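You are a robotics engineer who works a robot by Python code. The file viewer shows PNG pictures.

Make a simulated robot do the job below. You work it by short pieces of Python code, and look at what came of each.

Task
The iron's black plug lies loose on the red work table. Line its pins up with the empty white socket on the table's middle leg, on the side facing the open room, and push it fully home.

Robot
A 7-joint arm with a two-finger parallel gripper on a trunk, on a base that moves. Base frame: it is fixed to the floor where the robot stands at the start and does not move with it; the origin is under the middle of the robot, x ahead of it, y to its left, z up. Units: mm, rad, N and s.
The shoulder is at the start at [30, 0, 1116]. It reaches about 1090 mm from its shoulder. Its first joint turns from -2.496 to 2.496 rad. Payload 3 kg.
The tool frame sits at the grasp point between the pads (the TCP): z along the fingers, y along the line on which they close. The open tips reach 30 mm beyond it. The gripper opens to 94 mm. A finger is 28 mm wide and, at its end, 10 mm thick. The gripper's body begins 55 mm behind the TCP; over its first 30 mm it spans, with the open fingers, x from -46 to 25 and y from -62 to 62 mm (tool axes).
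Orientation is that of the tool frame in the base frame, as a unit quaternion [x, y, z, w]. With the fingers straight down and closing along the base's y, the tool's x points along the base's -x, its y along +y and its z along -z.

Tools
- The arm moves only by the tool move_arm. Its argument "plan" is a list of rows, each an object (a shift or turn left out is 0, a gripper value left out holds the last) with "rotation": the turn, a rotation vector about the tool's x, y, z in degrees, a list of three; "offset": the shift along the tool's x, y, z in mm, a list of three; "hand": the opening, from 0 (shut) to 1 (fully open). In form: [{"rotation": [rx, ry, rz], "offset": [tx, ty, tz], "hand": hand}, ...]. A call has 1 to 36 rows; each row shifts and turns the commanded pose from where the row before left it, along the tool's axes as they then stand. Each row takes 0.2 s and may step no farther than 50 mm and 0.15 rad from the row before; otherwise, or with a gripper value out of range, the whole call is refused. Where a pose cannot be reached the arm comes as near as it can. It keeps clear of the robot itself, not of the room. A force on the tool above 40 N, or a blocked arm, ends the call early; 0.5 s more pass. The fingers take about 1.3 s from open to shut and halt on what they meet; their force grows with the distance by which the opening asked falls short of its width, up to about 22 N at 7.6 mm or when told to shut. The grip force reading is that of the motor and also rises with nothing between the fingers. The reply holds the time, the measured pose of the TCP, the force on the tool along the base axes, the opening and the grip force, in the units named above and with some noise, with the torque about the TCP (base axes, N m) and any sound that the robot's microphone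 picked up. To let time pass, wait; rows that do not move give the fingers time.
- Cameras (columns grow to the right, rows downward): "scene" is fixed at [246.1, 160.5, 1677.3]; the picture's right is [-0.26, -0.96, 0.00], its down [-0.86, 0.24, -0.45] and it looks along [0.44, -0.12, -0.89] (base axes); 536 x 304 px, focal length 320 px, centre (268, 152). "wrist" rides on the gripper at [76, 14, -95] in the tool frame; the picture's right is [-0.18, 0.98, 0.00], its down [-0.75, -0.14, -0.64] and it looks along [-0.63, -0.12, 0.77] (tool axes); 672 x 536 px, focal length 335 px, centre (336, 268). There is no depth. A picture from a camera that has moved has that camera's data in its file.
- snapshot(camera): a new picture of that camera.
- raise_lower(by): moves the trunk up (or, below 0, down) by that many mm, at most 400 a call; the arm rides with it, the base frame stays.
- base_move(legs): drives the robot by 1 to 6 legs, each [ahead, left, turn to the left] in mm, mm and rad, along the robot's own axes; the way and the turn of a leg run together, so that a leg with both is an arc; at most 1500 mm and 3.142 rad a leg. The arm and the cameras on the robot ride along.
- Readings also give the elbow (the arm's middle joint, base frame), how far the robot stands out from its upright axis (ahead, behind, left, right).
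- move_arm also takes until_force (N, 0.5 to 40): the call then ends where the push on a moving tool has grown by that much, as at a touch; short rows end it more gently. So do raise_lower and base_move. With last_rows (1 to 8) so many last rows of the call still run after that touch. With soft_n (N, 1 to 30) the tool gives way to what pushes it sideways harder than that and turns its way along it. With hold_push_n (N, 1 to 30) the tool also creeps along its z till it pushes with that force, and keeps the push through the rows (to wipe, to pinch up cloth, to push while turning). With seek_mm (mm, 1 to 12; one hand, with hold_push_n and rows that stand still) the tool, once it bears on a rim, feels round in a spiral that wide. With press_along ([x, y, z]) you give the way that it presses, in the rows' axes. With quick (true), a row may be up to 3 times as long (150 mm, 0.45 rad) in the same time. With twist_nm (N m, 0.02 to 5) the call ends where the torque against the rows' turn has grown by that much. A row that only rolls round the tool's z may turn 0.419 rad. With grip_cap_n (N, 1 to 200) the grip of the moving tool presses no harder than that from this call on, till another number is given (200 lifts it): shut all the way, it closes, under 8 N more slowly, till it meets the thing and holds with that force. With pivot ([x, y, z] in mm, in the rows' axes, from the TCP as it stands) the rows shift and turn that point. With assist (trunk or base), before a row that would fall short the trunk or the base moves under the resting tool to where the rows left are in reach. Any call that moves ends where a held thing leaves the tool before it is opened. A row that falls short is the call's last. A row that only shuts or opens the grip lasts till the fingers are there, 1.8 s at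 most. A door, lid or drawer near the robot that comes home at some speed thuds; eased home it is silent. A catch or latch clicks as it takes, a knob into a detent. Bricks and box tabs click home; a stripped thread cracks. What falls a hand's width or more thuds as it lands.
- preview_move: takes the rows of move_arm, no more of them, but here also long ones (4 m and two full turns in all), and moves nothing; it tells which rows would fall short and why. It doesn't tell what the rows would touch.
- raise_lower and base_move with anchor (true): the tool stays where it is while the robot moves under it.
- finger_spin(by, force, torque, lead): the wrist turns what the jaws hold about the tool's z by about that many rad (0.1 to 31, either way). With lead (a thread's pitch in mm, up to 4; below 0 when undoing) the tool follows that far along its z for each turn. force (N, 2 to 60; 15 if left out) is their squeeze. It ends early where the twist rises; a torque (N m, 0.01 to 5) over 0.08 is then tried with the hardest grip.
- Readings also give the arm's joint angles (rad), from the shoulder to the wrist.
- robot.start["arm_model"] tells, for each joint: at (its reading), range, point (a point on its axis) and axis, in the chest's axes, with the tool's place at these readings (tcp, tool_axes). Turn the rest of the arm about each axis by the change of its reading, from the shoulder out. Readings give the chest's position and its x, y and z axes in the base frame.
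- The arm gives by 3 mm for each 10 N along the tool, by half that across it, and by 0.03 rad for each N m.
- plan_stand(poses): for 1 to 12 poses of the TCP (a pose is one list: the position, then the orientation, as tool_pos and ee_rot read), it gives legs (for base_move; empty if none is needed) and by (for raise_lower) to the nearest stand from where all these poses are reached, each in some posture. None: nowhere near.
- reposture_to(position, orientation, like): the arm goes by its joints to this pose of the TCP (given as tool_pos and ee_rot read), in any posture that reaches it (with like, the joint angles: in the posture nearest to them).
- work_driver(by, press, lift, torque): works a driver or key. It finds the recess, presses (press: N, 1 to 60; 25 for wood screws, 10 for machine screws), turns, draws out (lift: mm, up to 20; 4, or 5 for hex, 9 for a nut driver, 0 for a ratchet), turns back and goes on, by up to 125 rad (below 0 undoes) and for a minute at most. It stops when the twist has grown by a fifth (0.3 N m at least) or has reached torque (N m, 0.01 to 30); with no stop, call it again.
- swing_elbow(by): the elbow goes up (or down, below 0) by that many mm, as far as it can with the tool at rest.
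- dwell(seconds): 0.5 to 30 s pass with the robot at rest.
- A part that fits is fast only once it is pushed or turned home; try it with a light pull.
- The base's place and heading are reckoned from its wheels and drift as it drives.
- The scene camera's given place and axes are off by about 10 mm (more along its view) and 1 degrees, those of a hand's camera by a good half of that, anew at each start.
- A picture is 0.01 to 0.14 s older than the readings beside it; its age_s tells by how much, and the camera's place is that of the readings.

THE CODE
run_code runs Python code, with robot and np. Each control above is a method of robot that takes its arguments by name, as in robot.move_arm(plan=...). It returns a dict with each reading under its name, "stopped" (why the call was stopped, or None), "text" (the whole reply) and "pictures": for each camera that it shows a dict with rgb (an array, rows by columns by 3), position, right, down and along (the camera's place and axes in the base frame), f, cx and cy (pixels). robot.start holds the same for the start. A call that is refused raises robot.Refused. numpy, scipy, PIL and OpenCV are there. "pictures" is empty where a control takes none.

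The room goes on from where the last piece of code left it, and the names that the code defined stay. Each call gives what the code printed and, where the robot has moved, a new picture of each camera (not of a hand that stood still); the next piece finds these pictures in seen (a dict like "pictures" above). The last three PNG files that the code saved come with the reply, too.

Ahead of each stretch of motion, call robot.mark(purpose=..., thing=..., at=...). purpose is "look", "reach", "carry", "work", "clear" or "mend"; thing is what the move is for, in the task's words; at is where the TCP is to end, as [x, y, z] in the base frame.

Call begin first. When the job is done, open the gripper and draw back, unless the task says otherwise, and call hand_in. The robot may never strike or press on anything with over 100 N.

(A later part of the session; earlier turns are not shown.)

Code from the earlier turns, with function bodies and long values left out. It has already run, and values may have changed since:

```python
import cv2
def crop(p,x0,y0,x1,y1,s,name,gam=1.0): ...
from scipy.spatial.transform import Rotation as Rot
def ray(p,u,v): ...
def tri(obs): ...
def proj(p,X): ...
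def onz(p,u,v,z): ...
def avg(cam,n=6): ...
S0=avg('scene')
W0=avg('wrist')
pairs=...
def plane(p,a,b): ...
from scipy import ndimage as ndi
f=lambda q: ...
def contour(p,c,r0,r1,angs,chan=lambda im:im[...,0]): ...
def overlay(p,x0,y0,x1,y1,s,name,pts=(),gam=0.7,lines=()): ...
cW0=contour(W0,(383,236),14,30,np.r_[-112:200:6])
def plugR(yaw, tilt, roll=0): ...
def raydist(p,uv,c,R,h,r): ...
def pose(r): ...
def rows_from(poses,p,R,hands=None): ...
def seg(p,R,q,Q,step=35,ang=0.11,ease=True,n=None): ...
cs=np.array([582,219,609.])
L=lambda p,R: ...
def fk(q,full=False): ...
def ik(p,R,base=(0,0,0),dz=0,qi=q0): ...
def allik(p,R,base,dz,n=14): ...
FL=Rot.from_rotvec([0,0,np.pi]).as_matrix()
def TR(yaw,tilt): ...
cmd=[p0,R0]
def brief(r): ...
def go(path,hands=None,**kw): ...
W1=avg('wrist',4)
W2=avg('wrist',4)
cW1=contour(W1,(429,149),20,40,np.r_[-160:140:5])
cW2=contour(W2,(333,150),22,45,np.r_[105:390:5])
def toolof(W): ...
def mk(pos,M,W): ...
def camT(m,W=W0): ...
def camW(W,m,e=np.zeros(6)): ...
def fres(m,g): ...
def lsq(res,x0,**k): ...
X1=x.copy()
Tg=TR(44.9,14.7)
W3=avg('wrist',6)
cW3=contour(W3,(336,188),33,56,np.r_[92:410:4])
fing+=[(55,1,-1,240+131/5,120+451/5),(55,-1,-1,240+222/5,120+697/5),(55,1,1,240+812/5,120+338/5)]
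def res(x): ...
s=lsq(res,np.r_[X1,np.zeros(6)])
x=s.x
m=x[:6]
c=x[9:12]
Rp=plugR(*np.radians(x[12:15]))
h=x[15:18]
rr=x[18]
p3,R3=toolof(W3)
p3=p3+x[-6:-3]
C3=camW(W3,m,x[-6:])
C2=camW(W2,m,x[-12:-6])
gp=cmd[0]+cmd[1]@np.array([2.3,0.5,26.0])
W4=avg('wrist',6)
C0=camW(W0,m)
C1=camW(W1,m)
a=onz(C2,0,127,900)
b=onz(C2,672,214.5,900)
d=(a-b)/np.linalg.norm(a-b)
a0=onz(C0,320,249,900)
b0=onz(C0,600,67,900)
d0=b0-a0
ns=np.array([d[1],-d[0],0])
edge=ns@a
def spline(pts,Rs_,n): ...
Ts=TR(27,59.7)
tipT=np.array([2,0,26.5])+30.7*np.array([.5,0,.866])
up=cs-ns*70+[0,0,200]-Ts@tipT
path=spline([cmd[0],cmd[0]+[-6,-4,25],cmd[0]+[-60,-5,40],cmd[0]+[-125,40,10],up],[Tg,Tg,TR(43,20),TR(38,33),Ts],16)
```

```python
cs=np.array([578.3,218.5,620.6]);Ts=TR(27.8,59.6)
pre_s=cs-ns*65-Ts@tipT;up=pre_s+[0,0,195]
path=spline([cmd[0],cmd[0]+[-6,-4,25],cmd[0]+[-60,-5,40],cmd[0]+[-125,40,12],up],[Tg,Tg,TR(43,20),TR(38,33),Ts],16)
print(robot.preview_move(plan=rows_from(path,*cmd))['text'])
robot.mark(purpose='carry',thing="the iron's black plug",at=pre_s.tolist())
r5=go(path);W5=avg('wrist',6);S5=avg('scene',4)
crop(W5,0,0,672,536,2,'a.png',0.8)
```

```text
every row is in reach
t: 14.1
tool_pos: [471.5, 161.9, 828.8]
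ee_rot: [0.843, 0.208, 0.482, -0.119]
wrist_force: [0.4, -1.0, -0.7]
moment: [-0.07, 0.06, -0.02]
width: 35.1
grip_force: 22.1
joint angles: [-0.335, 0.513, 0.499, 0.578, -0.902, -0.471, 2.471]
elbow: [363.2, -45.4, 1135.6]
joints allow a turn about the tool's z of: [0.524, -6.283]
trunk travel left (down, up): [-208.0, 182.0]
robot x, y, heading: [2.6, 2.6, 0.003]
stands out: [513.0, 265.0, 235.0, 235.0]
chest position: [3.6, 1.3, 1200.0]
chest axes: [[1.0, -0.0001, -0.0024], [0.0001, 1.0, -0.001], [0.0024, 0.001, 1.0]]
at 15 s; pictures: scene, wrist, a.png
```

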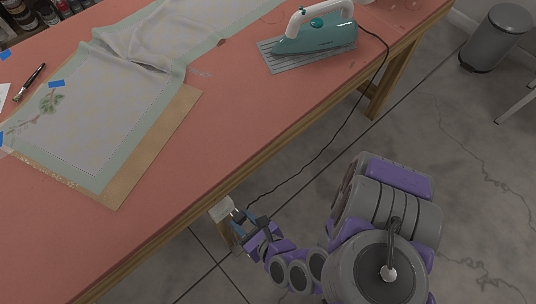

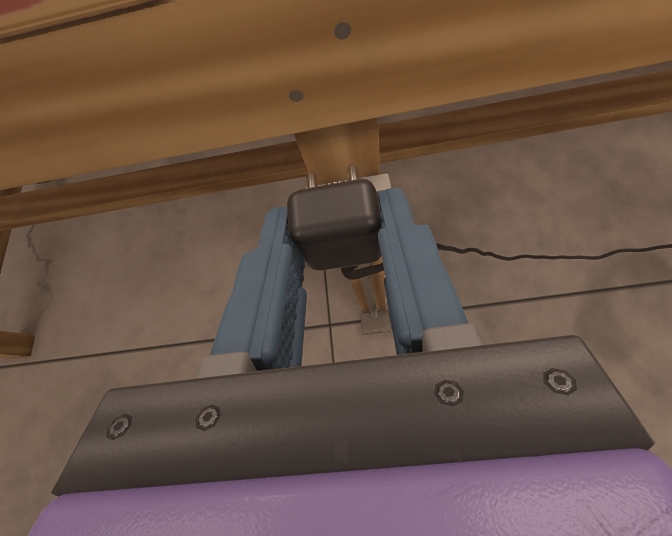

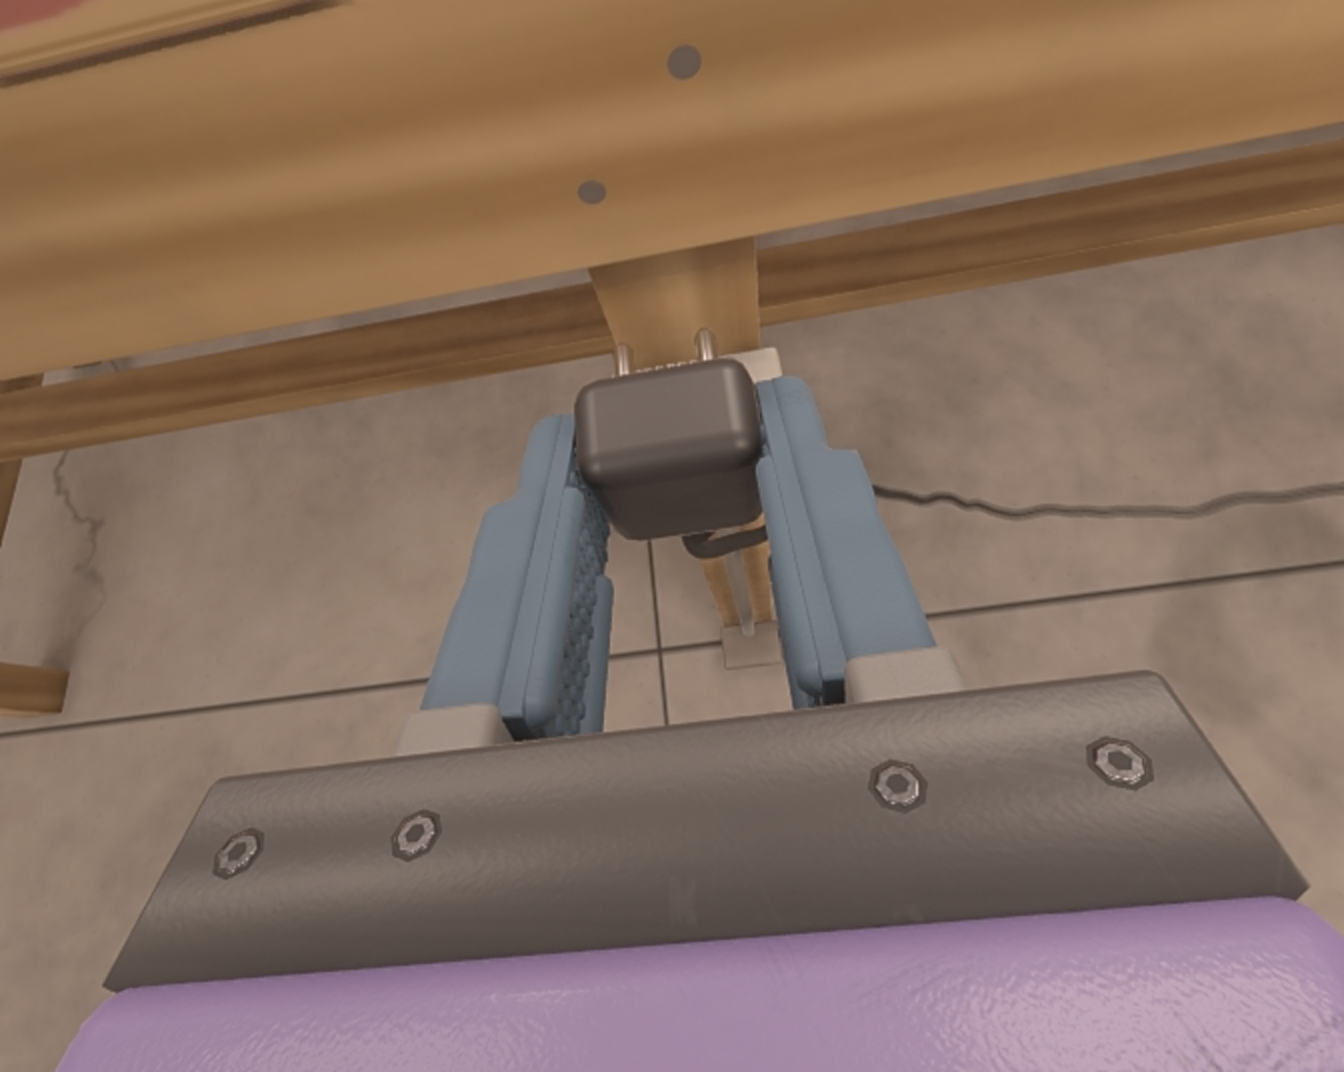

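```python
print(robot.preview_move(plan=rows_from(seg(*cmd,cmd[0]+ns*105,Ts,n=8),*cmd))['text'])
r6=robot.raise_lower(by=-195);print(r6['text']);cmd[0]=cmd[0]+[0,0,-195]
W6=avg('wrist',8);S6=avg('scene',6)
crop(W6,240,40,450,280,5,'a.png',0.9)
print(S6['position'],toolof(W6)[0]-cmd[0])
```

```text
every row is in reach
t: 17.7
tool_pos: [470.3, 161.0, 635.7]
ee_rot: [0.843, 0.208, 0.482, -0.118]
wrist_force: [-0.1, -0.6, -1.4]
moment: [-0.05, 0.04, 0.0]
width: 35.1
grip_force: 22.2
joint angles: [-0.33, 0.513, 0.497, 0.579, -0.901, -0.471, 2.464]
elbow: [362.5, -45.3, 939.5]
trunk travel left (down, up): [-13.0, 377.0]
robot x, y, heading: [2.6, 2.6, 0.003]
stands out: [512.0, 265.0, 235.0, 235.0]
chest position: [2.7, 1.6, 1004.3]
chest axes: [[1.0, 0.0, -0.0024], [0.0, 1.0, -0.0009], [0.0024, 0.0009, 1.0]]
[ 246.1  160.5 1677.3] [-2.129 -1.407  1.289]
at 18 s; pictures: scene, wrist, a.png
```

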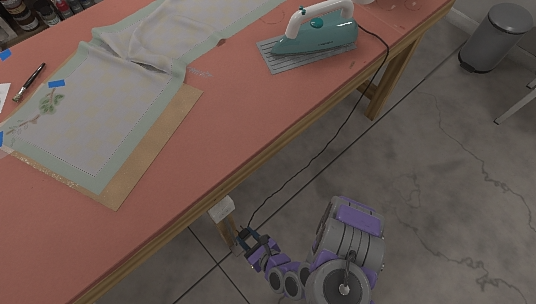

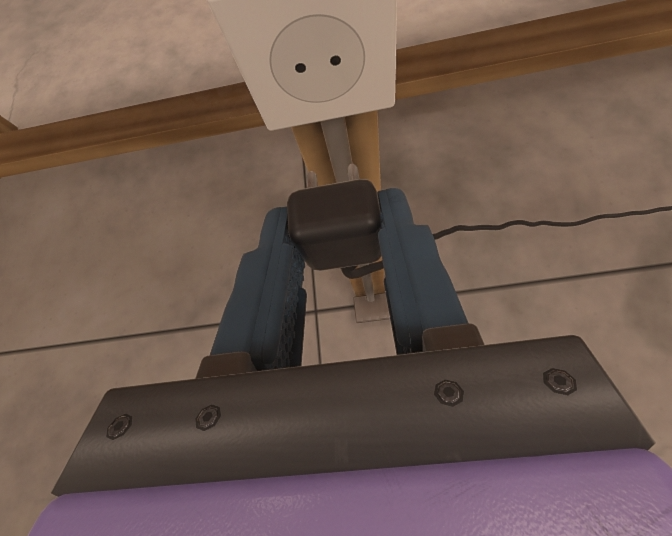

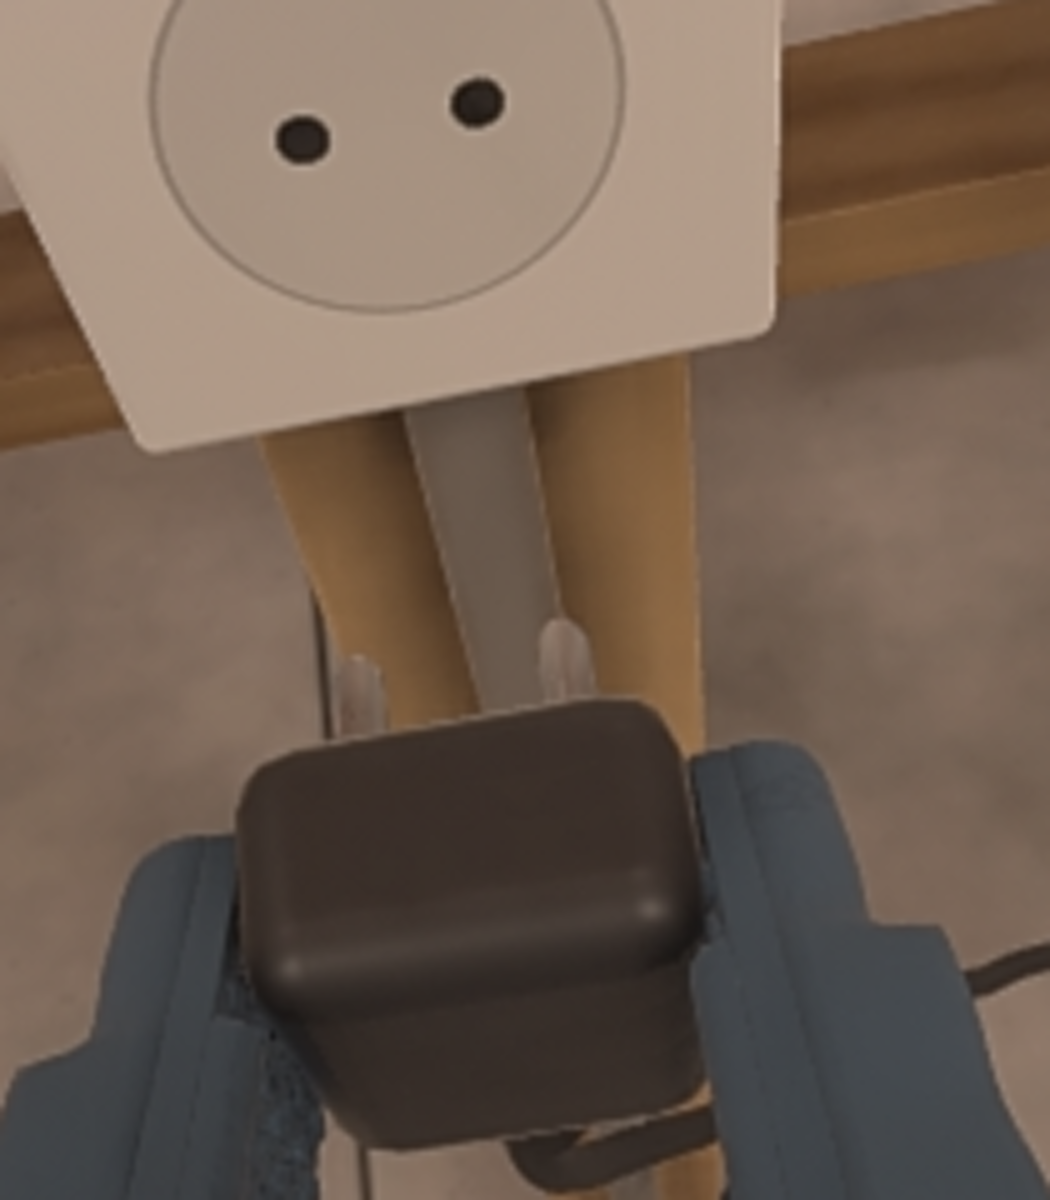

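```python
def blob(W,u,v,r):
    im=W['rgb'].astype(float).mean(2)
    for i in range(3):
        Y,X=np.mgrid[int(v-r-1):int(v+r+2),int(u-r-1):int(u+r+2)];a=im[Y,X];k=np.hypot(X+.5-u,Y+.5-v)<r
        lo=np.percentile(a[k],3);hi=np.median(a[~k]);w=np.clip((hi-a)/(hi-lo)*1.6-.3,0,1)*k
        u=(w*(X+.5)).sum()/w.sum();v=(w*(Y+.5)).sum()/w.sum()
    return np.array([u,v])
H6=[blob(W6,300.5,68,9),blob(W6,335.5,60.5,9)];H0=[blob(W0,400+649/6,131/6,4),blob(W0,400+571/6,191/6,4)]
C6=camW(W6,m);C5=camW(W5,m)
hs=[tri([(C6,*a),(C0,*b)]) for a,b in zip(H6,H0)];print(H6,H0,hs,np.linalg.norm(hs[0][0]-hs[1][0]))
SC5=[blob(W5,296,96,10),blob(W5,342,31,12)];SC0=[blob(W0,400+1110/6,152/6,7),blob(W0,400+1016/6,310/6,7)]
for a,b in zip(SC5,SC0): X,e=tri([(C5,*a),(C0,*b)]);print(X,e,X@ns-edge)
cW4=contour(W4,(335,224),36,58,np.r_[50:64:4,88:118:4,192:326:3])
def fitplug(cc,m,x0=[2,0,26.5,0,30.4,0]):
    def res(x): return np.r_[raydist(camT(m),cc,x[:3],Rot.from_rotvec(np.radians(x[3:])).as_matrix(),h,rr)/.3,x[3]/.5,x[5]/.5]
    s=lsq(res,np.array(x0,float));return s.x,np.sqrt(np.diag(np.linalg.inv(s.jac.T@s.jac)))
print(fitplug(cW4,m));p4,R4=toolof(W4);print(R4.T@(c-p4),np.degrees(Rot.from_matrix(R4.T@Rp@FL).as_rotvec()))
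overlay(W4,275,150,395,285,8,'a.png',[cW4]);overlay(W5,275,150,395,285,8,'b.png',[cW4]);overlay(W6,275,150,395,285,8,'c.png',[cW4])
```

```text
[array([300.58 ,  68.035]), array([335.518,  60.635])] [array([508.114,  22.085]), array([495.45 ,  31.884])] [(array([572.518, 226.545, 619.571]), [np.float64(0.1), np.float64(0.1)]), (array([581.252, 209.943, 619.548]), [np.float64(0.1), np.float64(0.1)])] 18.759287901609564
[564.645 229.915 801.635] [np.float64(0.0), np.float64(0.0)] 2.985022610840474
[578.499 202.917 831.819] [np.float64(0.2), np.float64(0.2)] 2.591497702423567
(array([ 1.025, -0.067, 26.785, -0.511, 29.788, -0.518]), array([0.197, 0.122, 0.33 , 0.548, 0.333, 0.531]))
[ 1.263  0.129 26.467] [ 0.135 30.126 -0.229]
at 18 s; pictures: a.png, b.png, c.png
```

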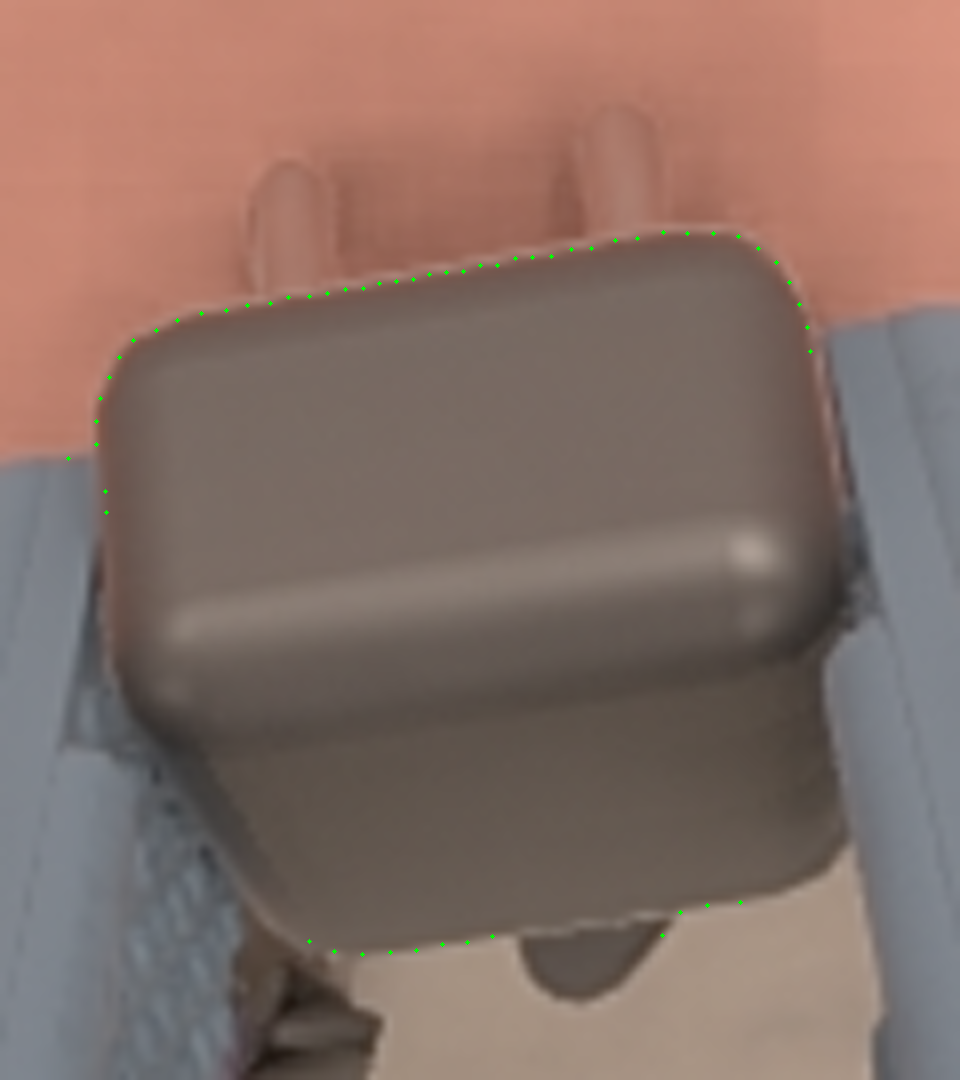

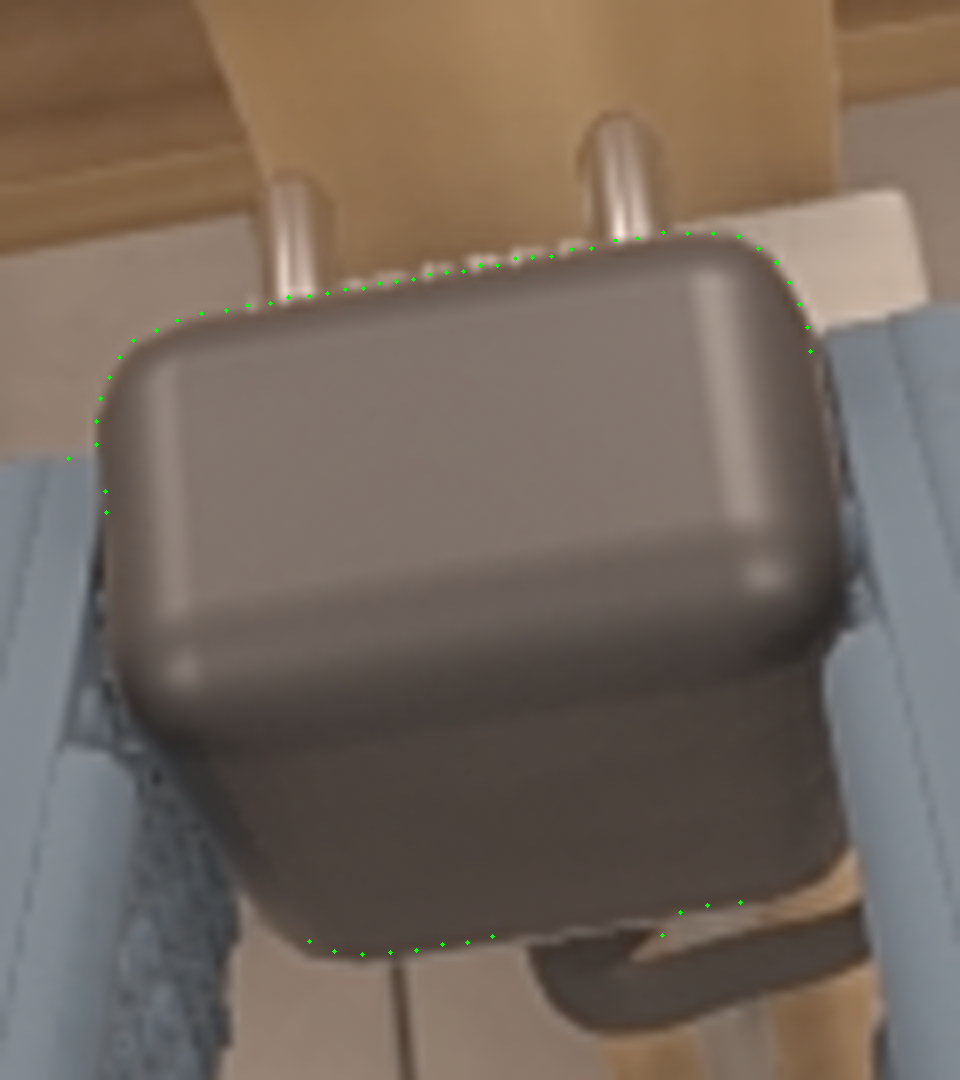

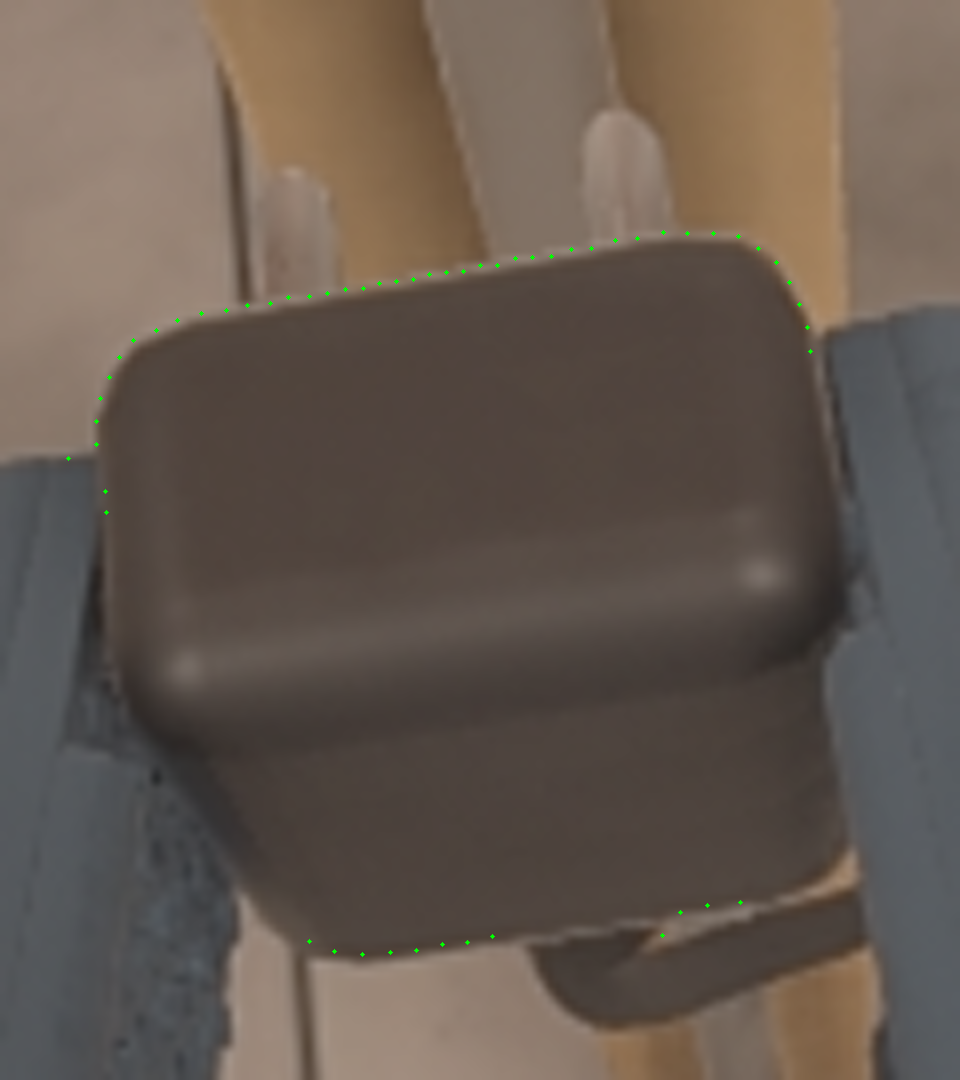

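```python
cT=np.array([0.8,0,26.5]);dlt=np.radians(29.8);zp=np.array([np.sin(dlt),0,np.cos(dlt)]);xp=np.array([np.cos(dlt),0,-np.sin(dlt)])
CT=camT(m);pinT=[]
for u,v in[(311.6,176.3),(352.75,168.75)]:
    o,d=ray(CT,u,v);X=o+d*((cT-o)@xp)/(d@xp);pinT.append(X);print(X,(X-cT)@zp)
tipT=np.mean(pinT,0)+2.4*zp;print(tipT,np.linalg.norm(pinT[0]-pinT[1]))
cs=(hs[0][0]+hs[1][0])/2;yaw=27.8;ns=np.array([np.cos(np.radians(yaw)),np.sin(np.radians(yaw)),0]);ls=np.cross([0,0,1],ns);B=np.stack([ns,ls,[0,0,1]])
p6,R6=toolof(W6);Ts=TR(yaw,90-29.8)
print('tip rel',B@(p6+R6@tipT-cs),'rot err',B@np.degrees(Rot.from_matrix(R6@Ts.T).as_rotvec()))
tgt=cs-ns*7-Ts@tipT
cmd[:]=[p6,R6]
robot.mark(purpose='carry',thing="the iron's black plug",at=tgt.tolist())
r7=go(seg(*cmd,tgt,Ts,n=6));W7=avg('wrist',8)
p7,R7=toolof(W7);print('tip rel',B@(p7+R7@tipT-cs),'rot err',B@np.degrees(Rot.from_matrix(R7@Ts.T).as_rotvec()))
overlay(W7,270,100,400,230,8,'a.png',[proj(camW(W7,m),np.array([hs[0][0],hs[1][0]]))],gam=0.9)
```

```text
[15.076 -9.522 51.427] 28.725778412484523
[15.153  9.48  51.561] 28.880356148562605
[16.307 -0.021 53.577] 19.00246344245109
tip rel [-66.304  -0.878   1.049] rot err [-0.035  0.738 -0.09 ]
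t: 19.6
tool_pos: [523.8, 191.2, 631.7]
ee_rot: [0.838, 0.208, 0.49, -0.122]
wrist_force: [-0.1, 0.2, -1.8]
moment: [-0.02, 0.04, -0.03]
width: 35.1
grip_force: 22.4
joint angles: [-0.557, 0.496, 0.517, 0.522, -0.777, -0.438, 2.704]
elbow: [389.3, 19.9, 961.1]
joints allow a turn about the tool's z of: [0.175, -6.283]
trunk travel left (down, up): [-13.0, 377.0]
robot x, y, heading: [2.6, 2.6, 0.003]
stands out: [565.0, 265.0, 235.0, 235.0]
chest position: [1.7, 0.8, 1003.9]
chest axes: [[1.0, 0.0, -0.0024], [0.0, 1.0, -0.0014], [0.0024, 0.0014, 1.0]]
tip rel [-5.664  1.978 -0.235] rot err [-0.036 -0.336  0.197]
at 20 s; pictures: scene, wrist, a.png
```

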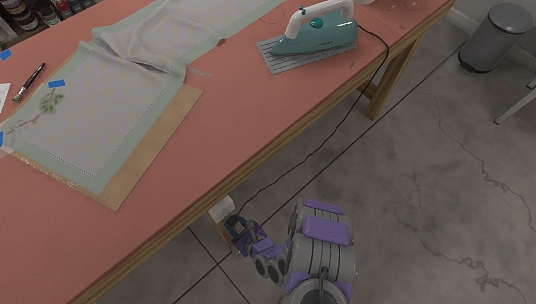

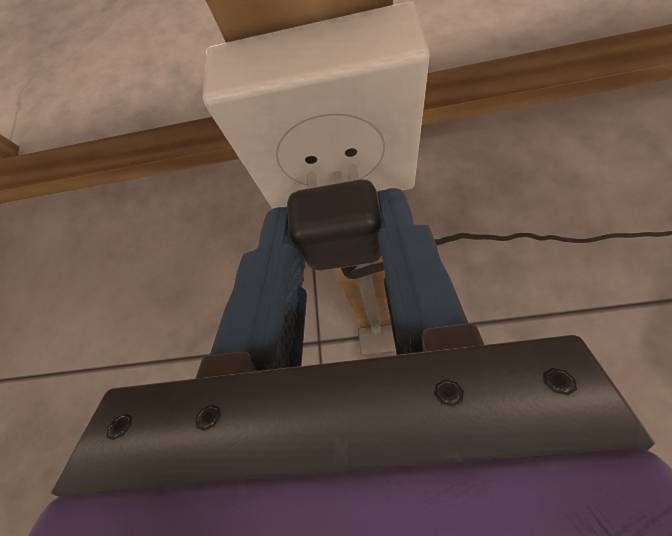

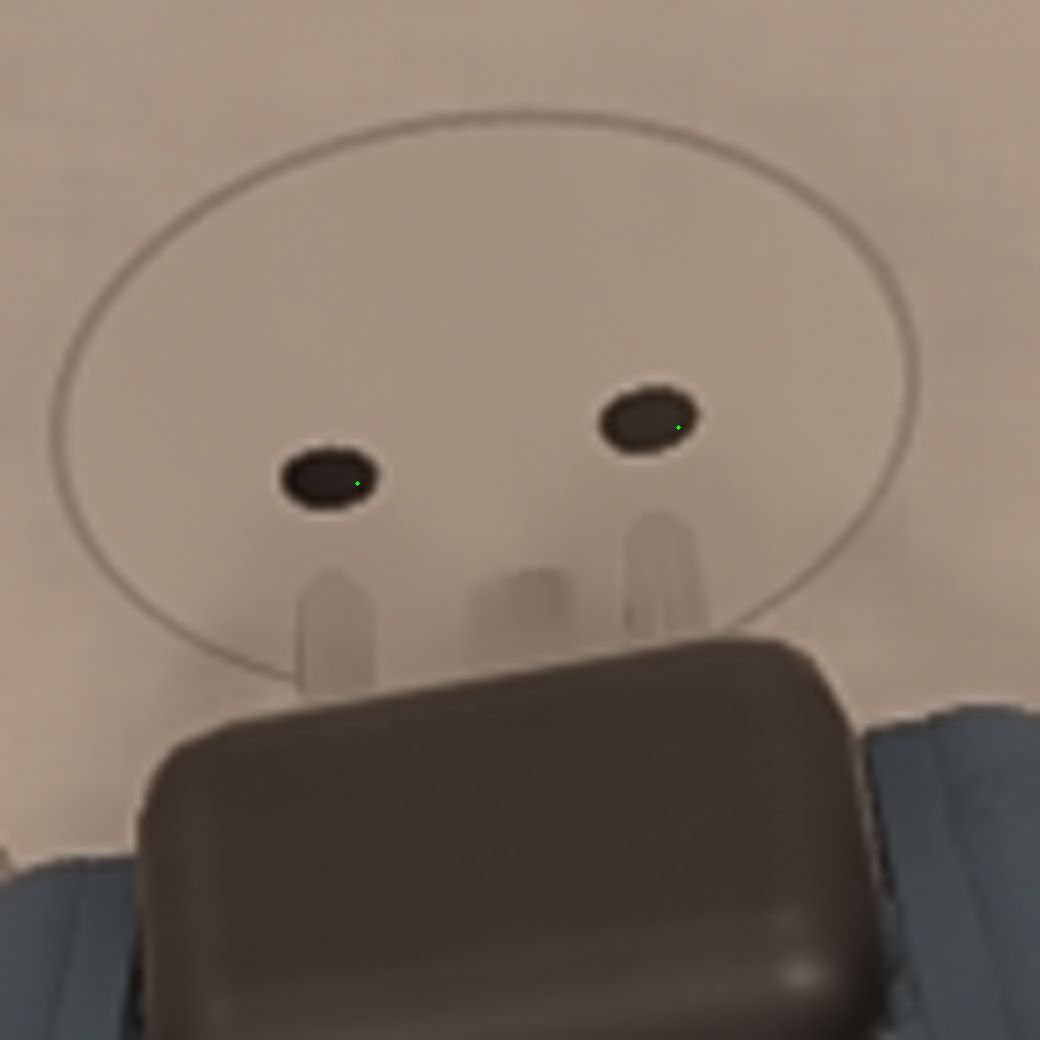

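```python
H7=[blob(W7,270+329/8,100+479/8,8),blob(W7,270+649/8,100+420/8,8)]
def ring(W,C,cs,R=25.3,angs=np.arange(0,360,8)):
    im=W['rgb'].astype(float).mean(2);out=[]
    for a in np.radians(angs):
        r_=np.arange(R-3,R+3,.03);uv=proj(C,cs+np.outer(r_,np.cos(a)*ls+np.sin(a)*B[2]))
        s_=ndi.gaussian_filter1d(ndi.map_coordinates(im,[uv[:,1]-.5,uv[:,0]-.5],order=3),6);out.append(uv[np.argmin(s_)])
    return np.array(out)
C7=camW(W7,m);G6=ring(W6,C6,cs);G7=ring(W7,C7,cs+ls*1.6,angs=np.arange(-40,220,6))
def sockfit(C,H,G,Rr=None,sig=.5):
    def res(x):
        Q=Rot.from_rotvec(np.radians(x[3:6])@B).as_matrix();c_=cs+x[:3]@B;n_=Q@ns;l_=Q@ls
        o=[(proj(C,c_+l_*9.5)-H[0])/.07,(proj(C,c_-l_*9.5)-H[1])/.07,x[3:6]/sig]
        e=[]
        for u,v in G:
            o_,d=ray(C,u,v);X=o_+d*((c_-o_)@n_)/(d@n_);e.append(np.linalg.norm(X-c_)-x[6])
        o.append(np.array(e)/.1)
        if Rr: o.append([(x[6]-Rr)/.01])
        return np.concatenate(o)
    s=lsq(res,np.r_[np.zeros(6),25.]);return s.x,s.cost
for C,H,G in((C6,H6,G6),(C7,H7,G7)): print(sockfit(C,H,G))
for a,b,c_ in zip(H6,H7,H0): X,e=tri([(C6,*a),(C7,*b)]);print(B@(X-cs),e)
print('tip',B@(p7+R7@tipT-cs))
print(robot.preview_move(plan=rows_from(seg(*cmd,cmd[0]+ns*40,Ts,n=8),*cmd))['text'])
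```

```text
(array([ 1.893,  0.264, -1.471,  0.132, -0.032,  0.049, 24.777]), np.float64(2.251769393570262))
(array([ 2.053,  1.761, -1.587, -0.168, -0.131,  0.102, 24.838]), np.float64(2.580648282529724))
[ 1.368 10.423 -0.905] [np.float64(0.7), np.float64(0.7)]
[ 2.288 -8.464 -1.795] [np.float64(0.8), np.float64(0.8)]
tip [-5.664  1.978 -0.235]
every row is in reach
at 20 s; pictures: scene, wrist
```

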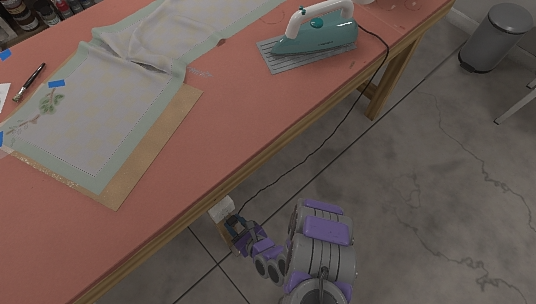

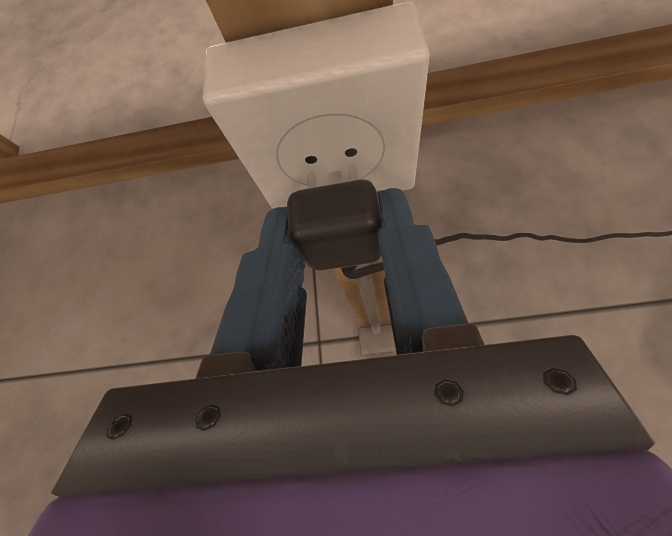

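```python
cs2=cs+np.array([2.05,1.76,-1.59])@B
home=cs2+ns*19.5-Ts@tipT
robot.mark(purpose='work',thing="the iron's black plug into the white socket",at=home.tolist())
b0=cmd[0].copy();Tq=Rot.from_rotvec(np.radians([0,0.2,-0.1])@B).as_matrix()@Ts
path=[(b0+np.array(d)@B,Tq) for d in [(2.5,-.1,-.8),(5,-.2,-1.3),(7,-.2,-1.3),(8.5,-.2,-1.3),(10,-.2,-1.3),(11.5,-.2,-1.3),(13,-.2,-1.3),(14.5,-.2,-1.3)]]
r8=go(path,until_force=7)
def state(name='a.png'):
    W=avg('wrist',8);p,R=toolof(W);print('tip rel',B@(p+R@tipT-cs2),'rot err',B@np.degrees(Rot.from_matrix(R@Ts.T).as_rotvec()))
    overlay(W,260,120,410,285,7,name,[cW4+[0,.9]],gam=0.8);return W
print(B@r8['wrist_force']);W8=state()
```

```text
t: 22.1
tool_pos: [535.1, 197.3, 631.0]
ee_rot: [0.837, 0.209, 0.49, -0.121]
wrist_force: [-1.5, -1.0, 1.4]
moment: [0.05, -0.06, -0.03]
width: 35.1
grip_force: 21.8
joint angles: [-0.597, 0.494, 0.511, 0.508, -0.744, -0.429, 2.754]
elbow: [391.3, 31.0, 963.3]
joints allow a turn about the tool's z of: [0.175, -6.283]
trunk travel left (down, up): [-13.0, 377.0]
robot x, y, heading: [2.6, 2.6, 0.003]
stands out: [577.0, 265.0, 236.0, 235.0]
chest position: [1.5, 0.7, 1004.0]
chest axes: [[1.0, 0.0, -0.0021], [0.0, 1.0, -0.0013], [0.0021, 0.0013, 1.0]]
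[-1.793 -0.185  1.4  ]
tip rel [ 6.818 -0.958  0.049] rot err [ 0.05  -0.371  0.162]
at 22 s; pictures: scene, wrist, a.png
```

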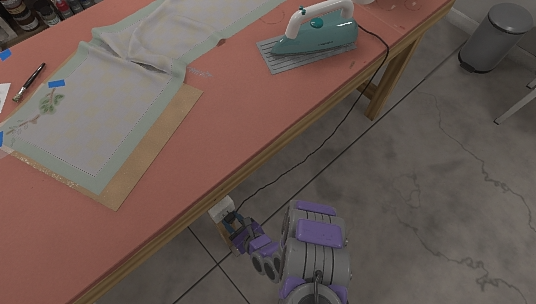

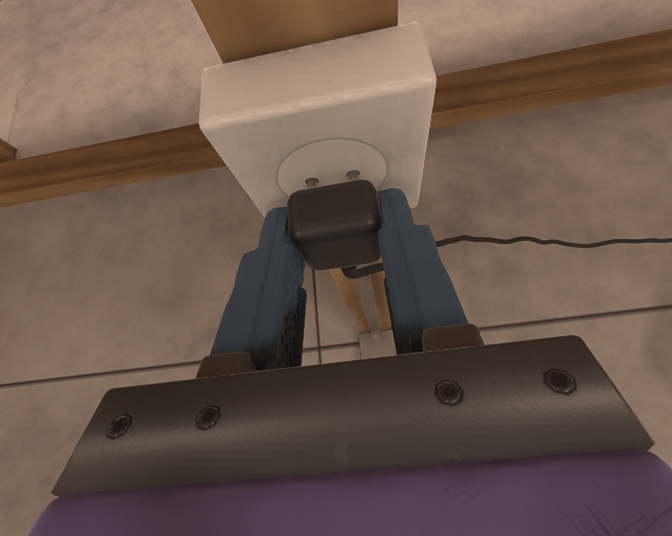

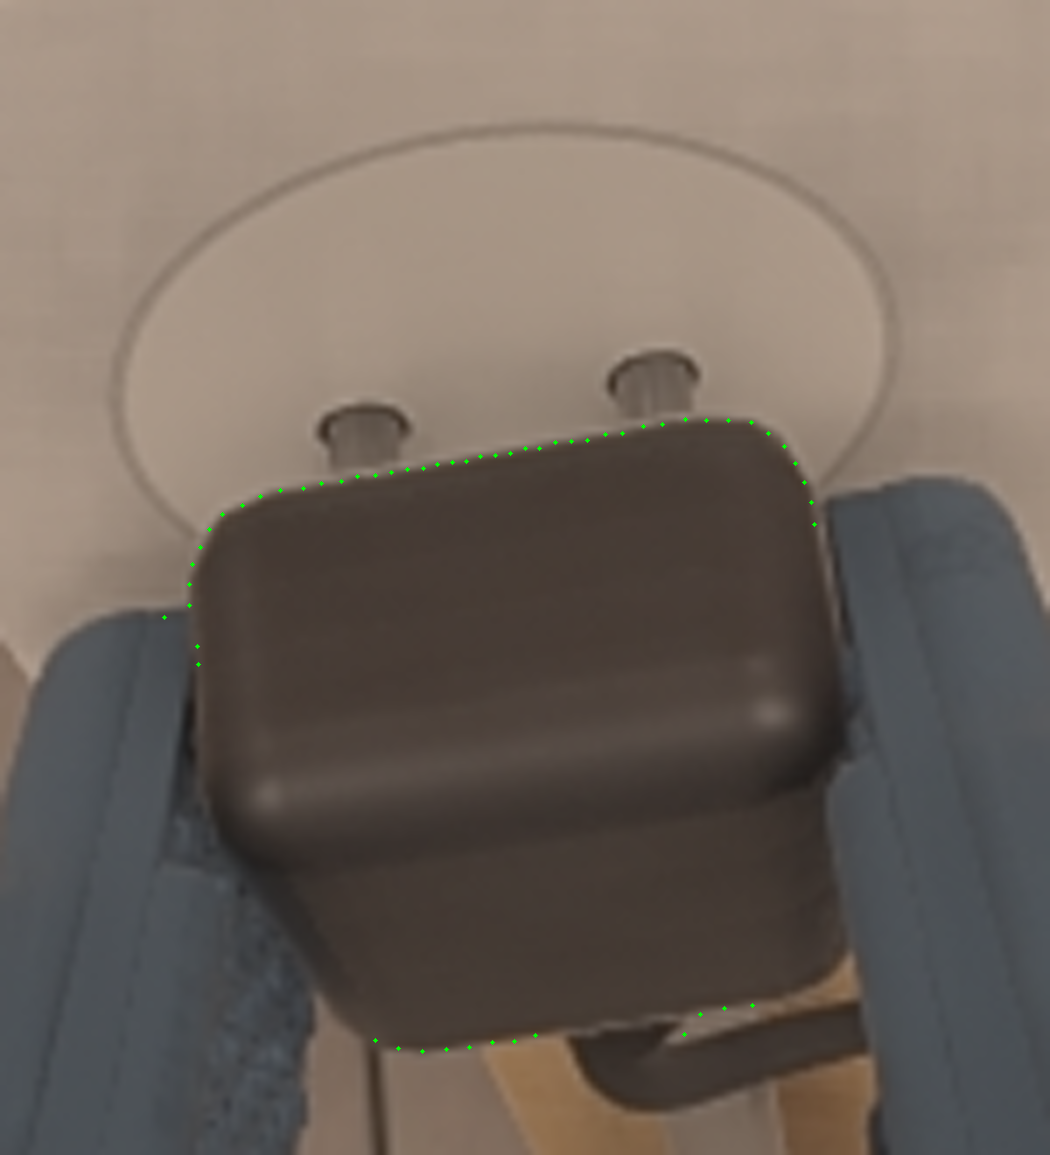

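```python
b0=cmd[0].copy()
path=[(b0+np.array([d,0,z])@B,Tq) for d,z in [(2.5,.2),(5,.2),(7.5,.1),(10,0),(12,0),(13.5,-.1),(15,-.2),(16.2,-.3),(17.4,-.4),(18.4,-.5),(19.4,-.6)]]
r9=go(path,until_force=26)
print(B@r9['wrist_force']);W9=state()
```

```text
t: 24.8
tool_pos: [548.4, 202.4, 631.3]
ee_rot: [0.84, 0.206, 0.488, -0.121]
wrist_force: [-13.0, -9.5, 4.6]
moment: [0.0, -0.03, -0.07]
width: 35.1
grip_force: 22.2
joint angles: [-0.642, 0.492, 0.504, 0.494, -0.698, -0.417, 2.812]
elbow: [394.0, 49.9, 968.0]
joints allow a turn about the tool's z of: [0.175, -5.76]
trunk travel left (down, up): [-13.0, 377.0]
robot x, y, heading: [2.6, 2.6, 0.003]
stands out: [588.0, 265.0, 243.0, 235.0]
chest position: [1.0, 1.0, 1005.0]
chest axes: [[1.0, 0.0, -0.0011], [0.0, 1.0, 0.0004], [0.0011, -0.0004, 1.0]]
heard: snap
[-15.93  -2.34   4.6 ]
tip rel [19.057 -1.846  1.329] rot err [ 0.125 -0.061 -0.134]
at 25 s; pictures: scene, wrist, a.png
```

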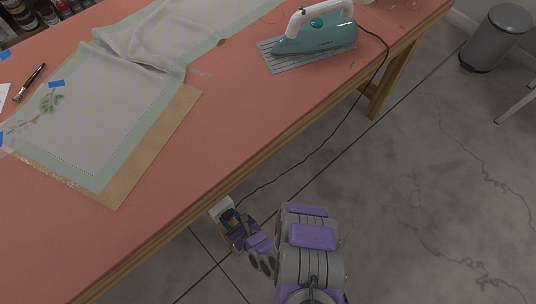

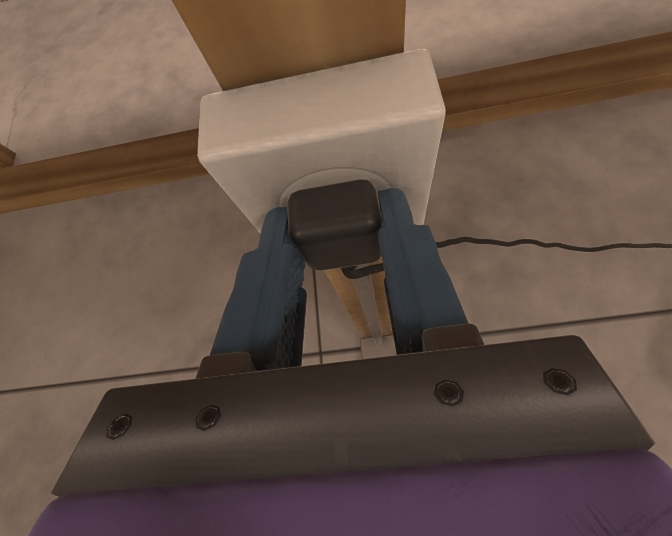

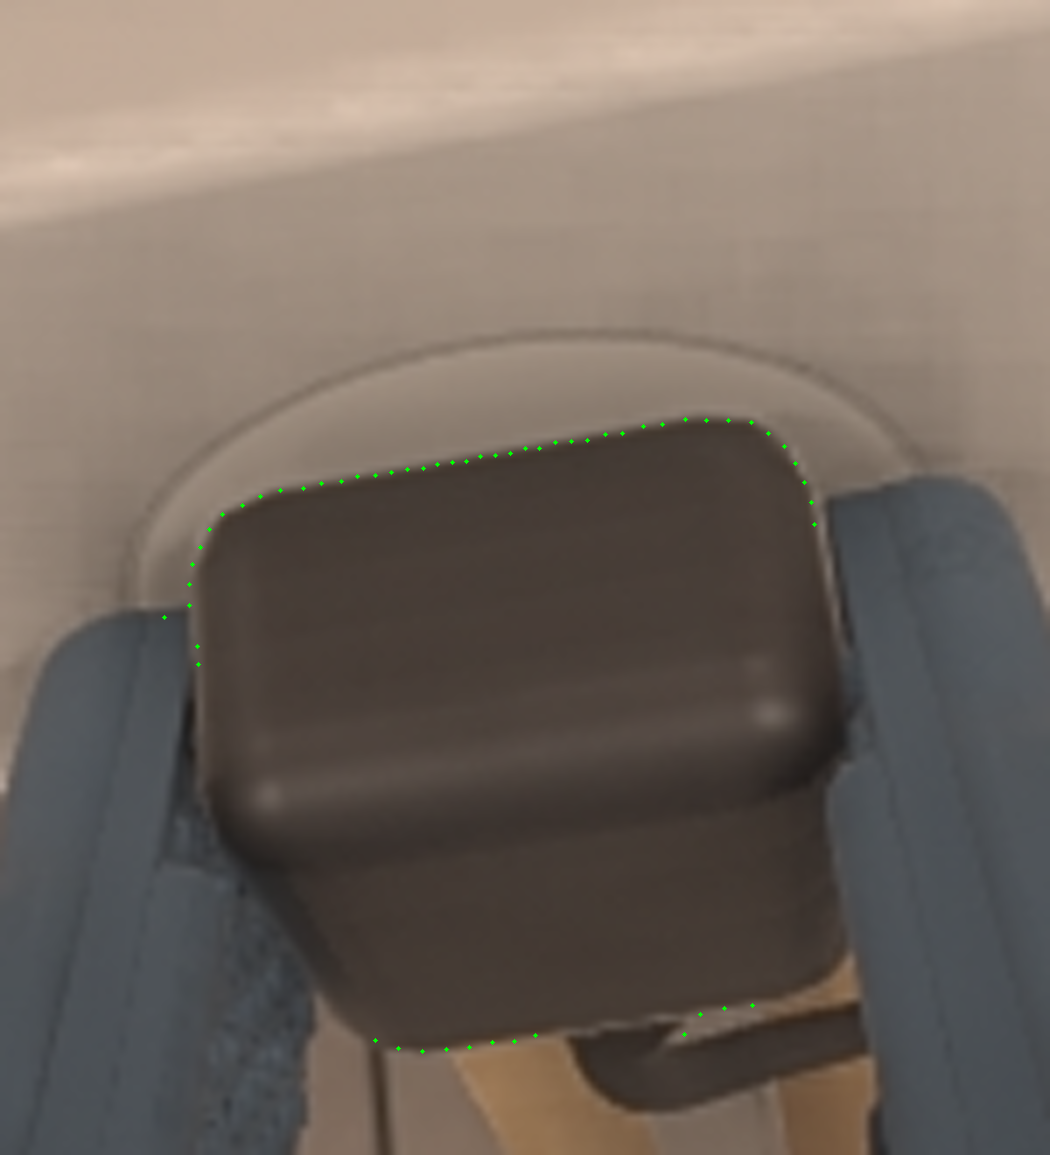

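```python
def gap(W,angs=np.arange(16,178,4)):
    C=camW(W,m);p,R=toolof(W);face=p+R@(cT+zp*h[2]);g=face+ns*((cs2-face)@ns)
    G=ring(W,C,g,R=24.8,angs=angs)
    def res(x):
        c_=g+x@B;e=[]
        for u,v in G:
            o_,d=ray(C,u,v);X=o_+d*((c_-o_)@ns)/(d@ns);e.append(np.linalg.norm(X-c_)-24.82)
        return np.array(e)/.1
    s=lsq(res,np.zeros(3));s2=lsq(lambda x:res(np.r_[x,0]),np.zeros(2))
    return B@(g-face)+s.x,round(s.cost,1),B@(g-face)+np.r_[s2.x,0],round(s2.cost,1)
for W in(W7,W8,W9): print(gap(W))
```

```text
(array([26.881, -0.201, -0.932]), np.float64(1.7), array([25.888, -0.295,  0.   ]), np.float64(10.2))
(array([13.749,  0.057,  0.492]), np.float64(4.0), array([14.212,  0.109,  0.   ]), np.float64(8.2))
(array([ 0.553, -0.221,  0.119]), np.float64(228.0), array([ 0.646, -0.211,  0.   ]), np.float64(228.0))
at 25 s; pictures: none, as the robot has not moved
```

```python
b0=cmd[0].copy()
path=[(b0+np.array([d,-.1*d,0])@B,Tq) for d in (1,2,3,3,3)]
r10=go(path)
print(B@r10['wrist_force']);W10=state()
A=np.arange(10,135,4)
print(gap(W9,A),gap(W10,A),sep='\n')
def shift(a,b,box):
    x0,y0,x1,y1=box;g=lambda W:W['rgb'][y0:y1,x0:x1].mean(2).astype(np.float32)
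    return cv2.findTransformECC(g(a),g(b),np.eye(2,3,dtype=np.float32),cv2.MOTION_TRANSLATION)[1][:,2]
sb=(190,100,450,176);pb=(292,184,378,262)
print(shift(W9,W10,sb),shift(W9,W10,pb))
```

```text
t: 25.9
tool_pos: [547.6, 203.0, 631.8]
ee_rot: [0.84, 0.207, 0.487, -0.122]
wrist_force: [-20.2, -11.6, 1.8]
mean force: [-19.51, -11.39, 1.41]
moment: [-0.06, -0.04, 0.02]
width: 35.1
grip_force: 21.6
joint angles: [-0.642, 0.492, 0.503, 0.492, -0.698, -0.415, 2.815]
elbow: [395.7, 50.4, 968.5]
joints allow a turn about the tool's z of: [0.0, -5.76]
trunk travel left (down, up): [-13.0, 377.0]
robot x, y, heading: [2.5, 2.6, 0.003]
stands out: [589.0, 265.0, 243.0, 235.0]
chest position: [0.8, 0.6, 1005.0]
chest axes: [[1.0, 0.0, -0.001], [0.0, 1.0, 0.0007], [0.001, -0.0007, 1.0]]
[-23.279  -0.84    1.8  ]
tip rel [19.183 -0.883  0.509] rot err [0.151 0.012 0.031]
(array([ 0.166, -0.248,  0.596]), np.float64(123.6), array([ 0.63 , -0.167,  0.   ]), np.float64(123.9))
(array([-1.14 , -0.41 ,  1.309]), np.float64(119.9), array([-0.136, -0.237,  0.   ]), np.float64(121.0))
[0.246 1.838] [0.055 0.083]
at 26 s; pictures: scene, wrist, a.png
```

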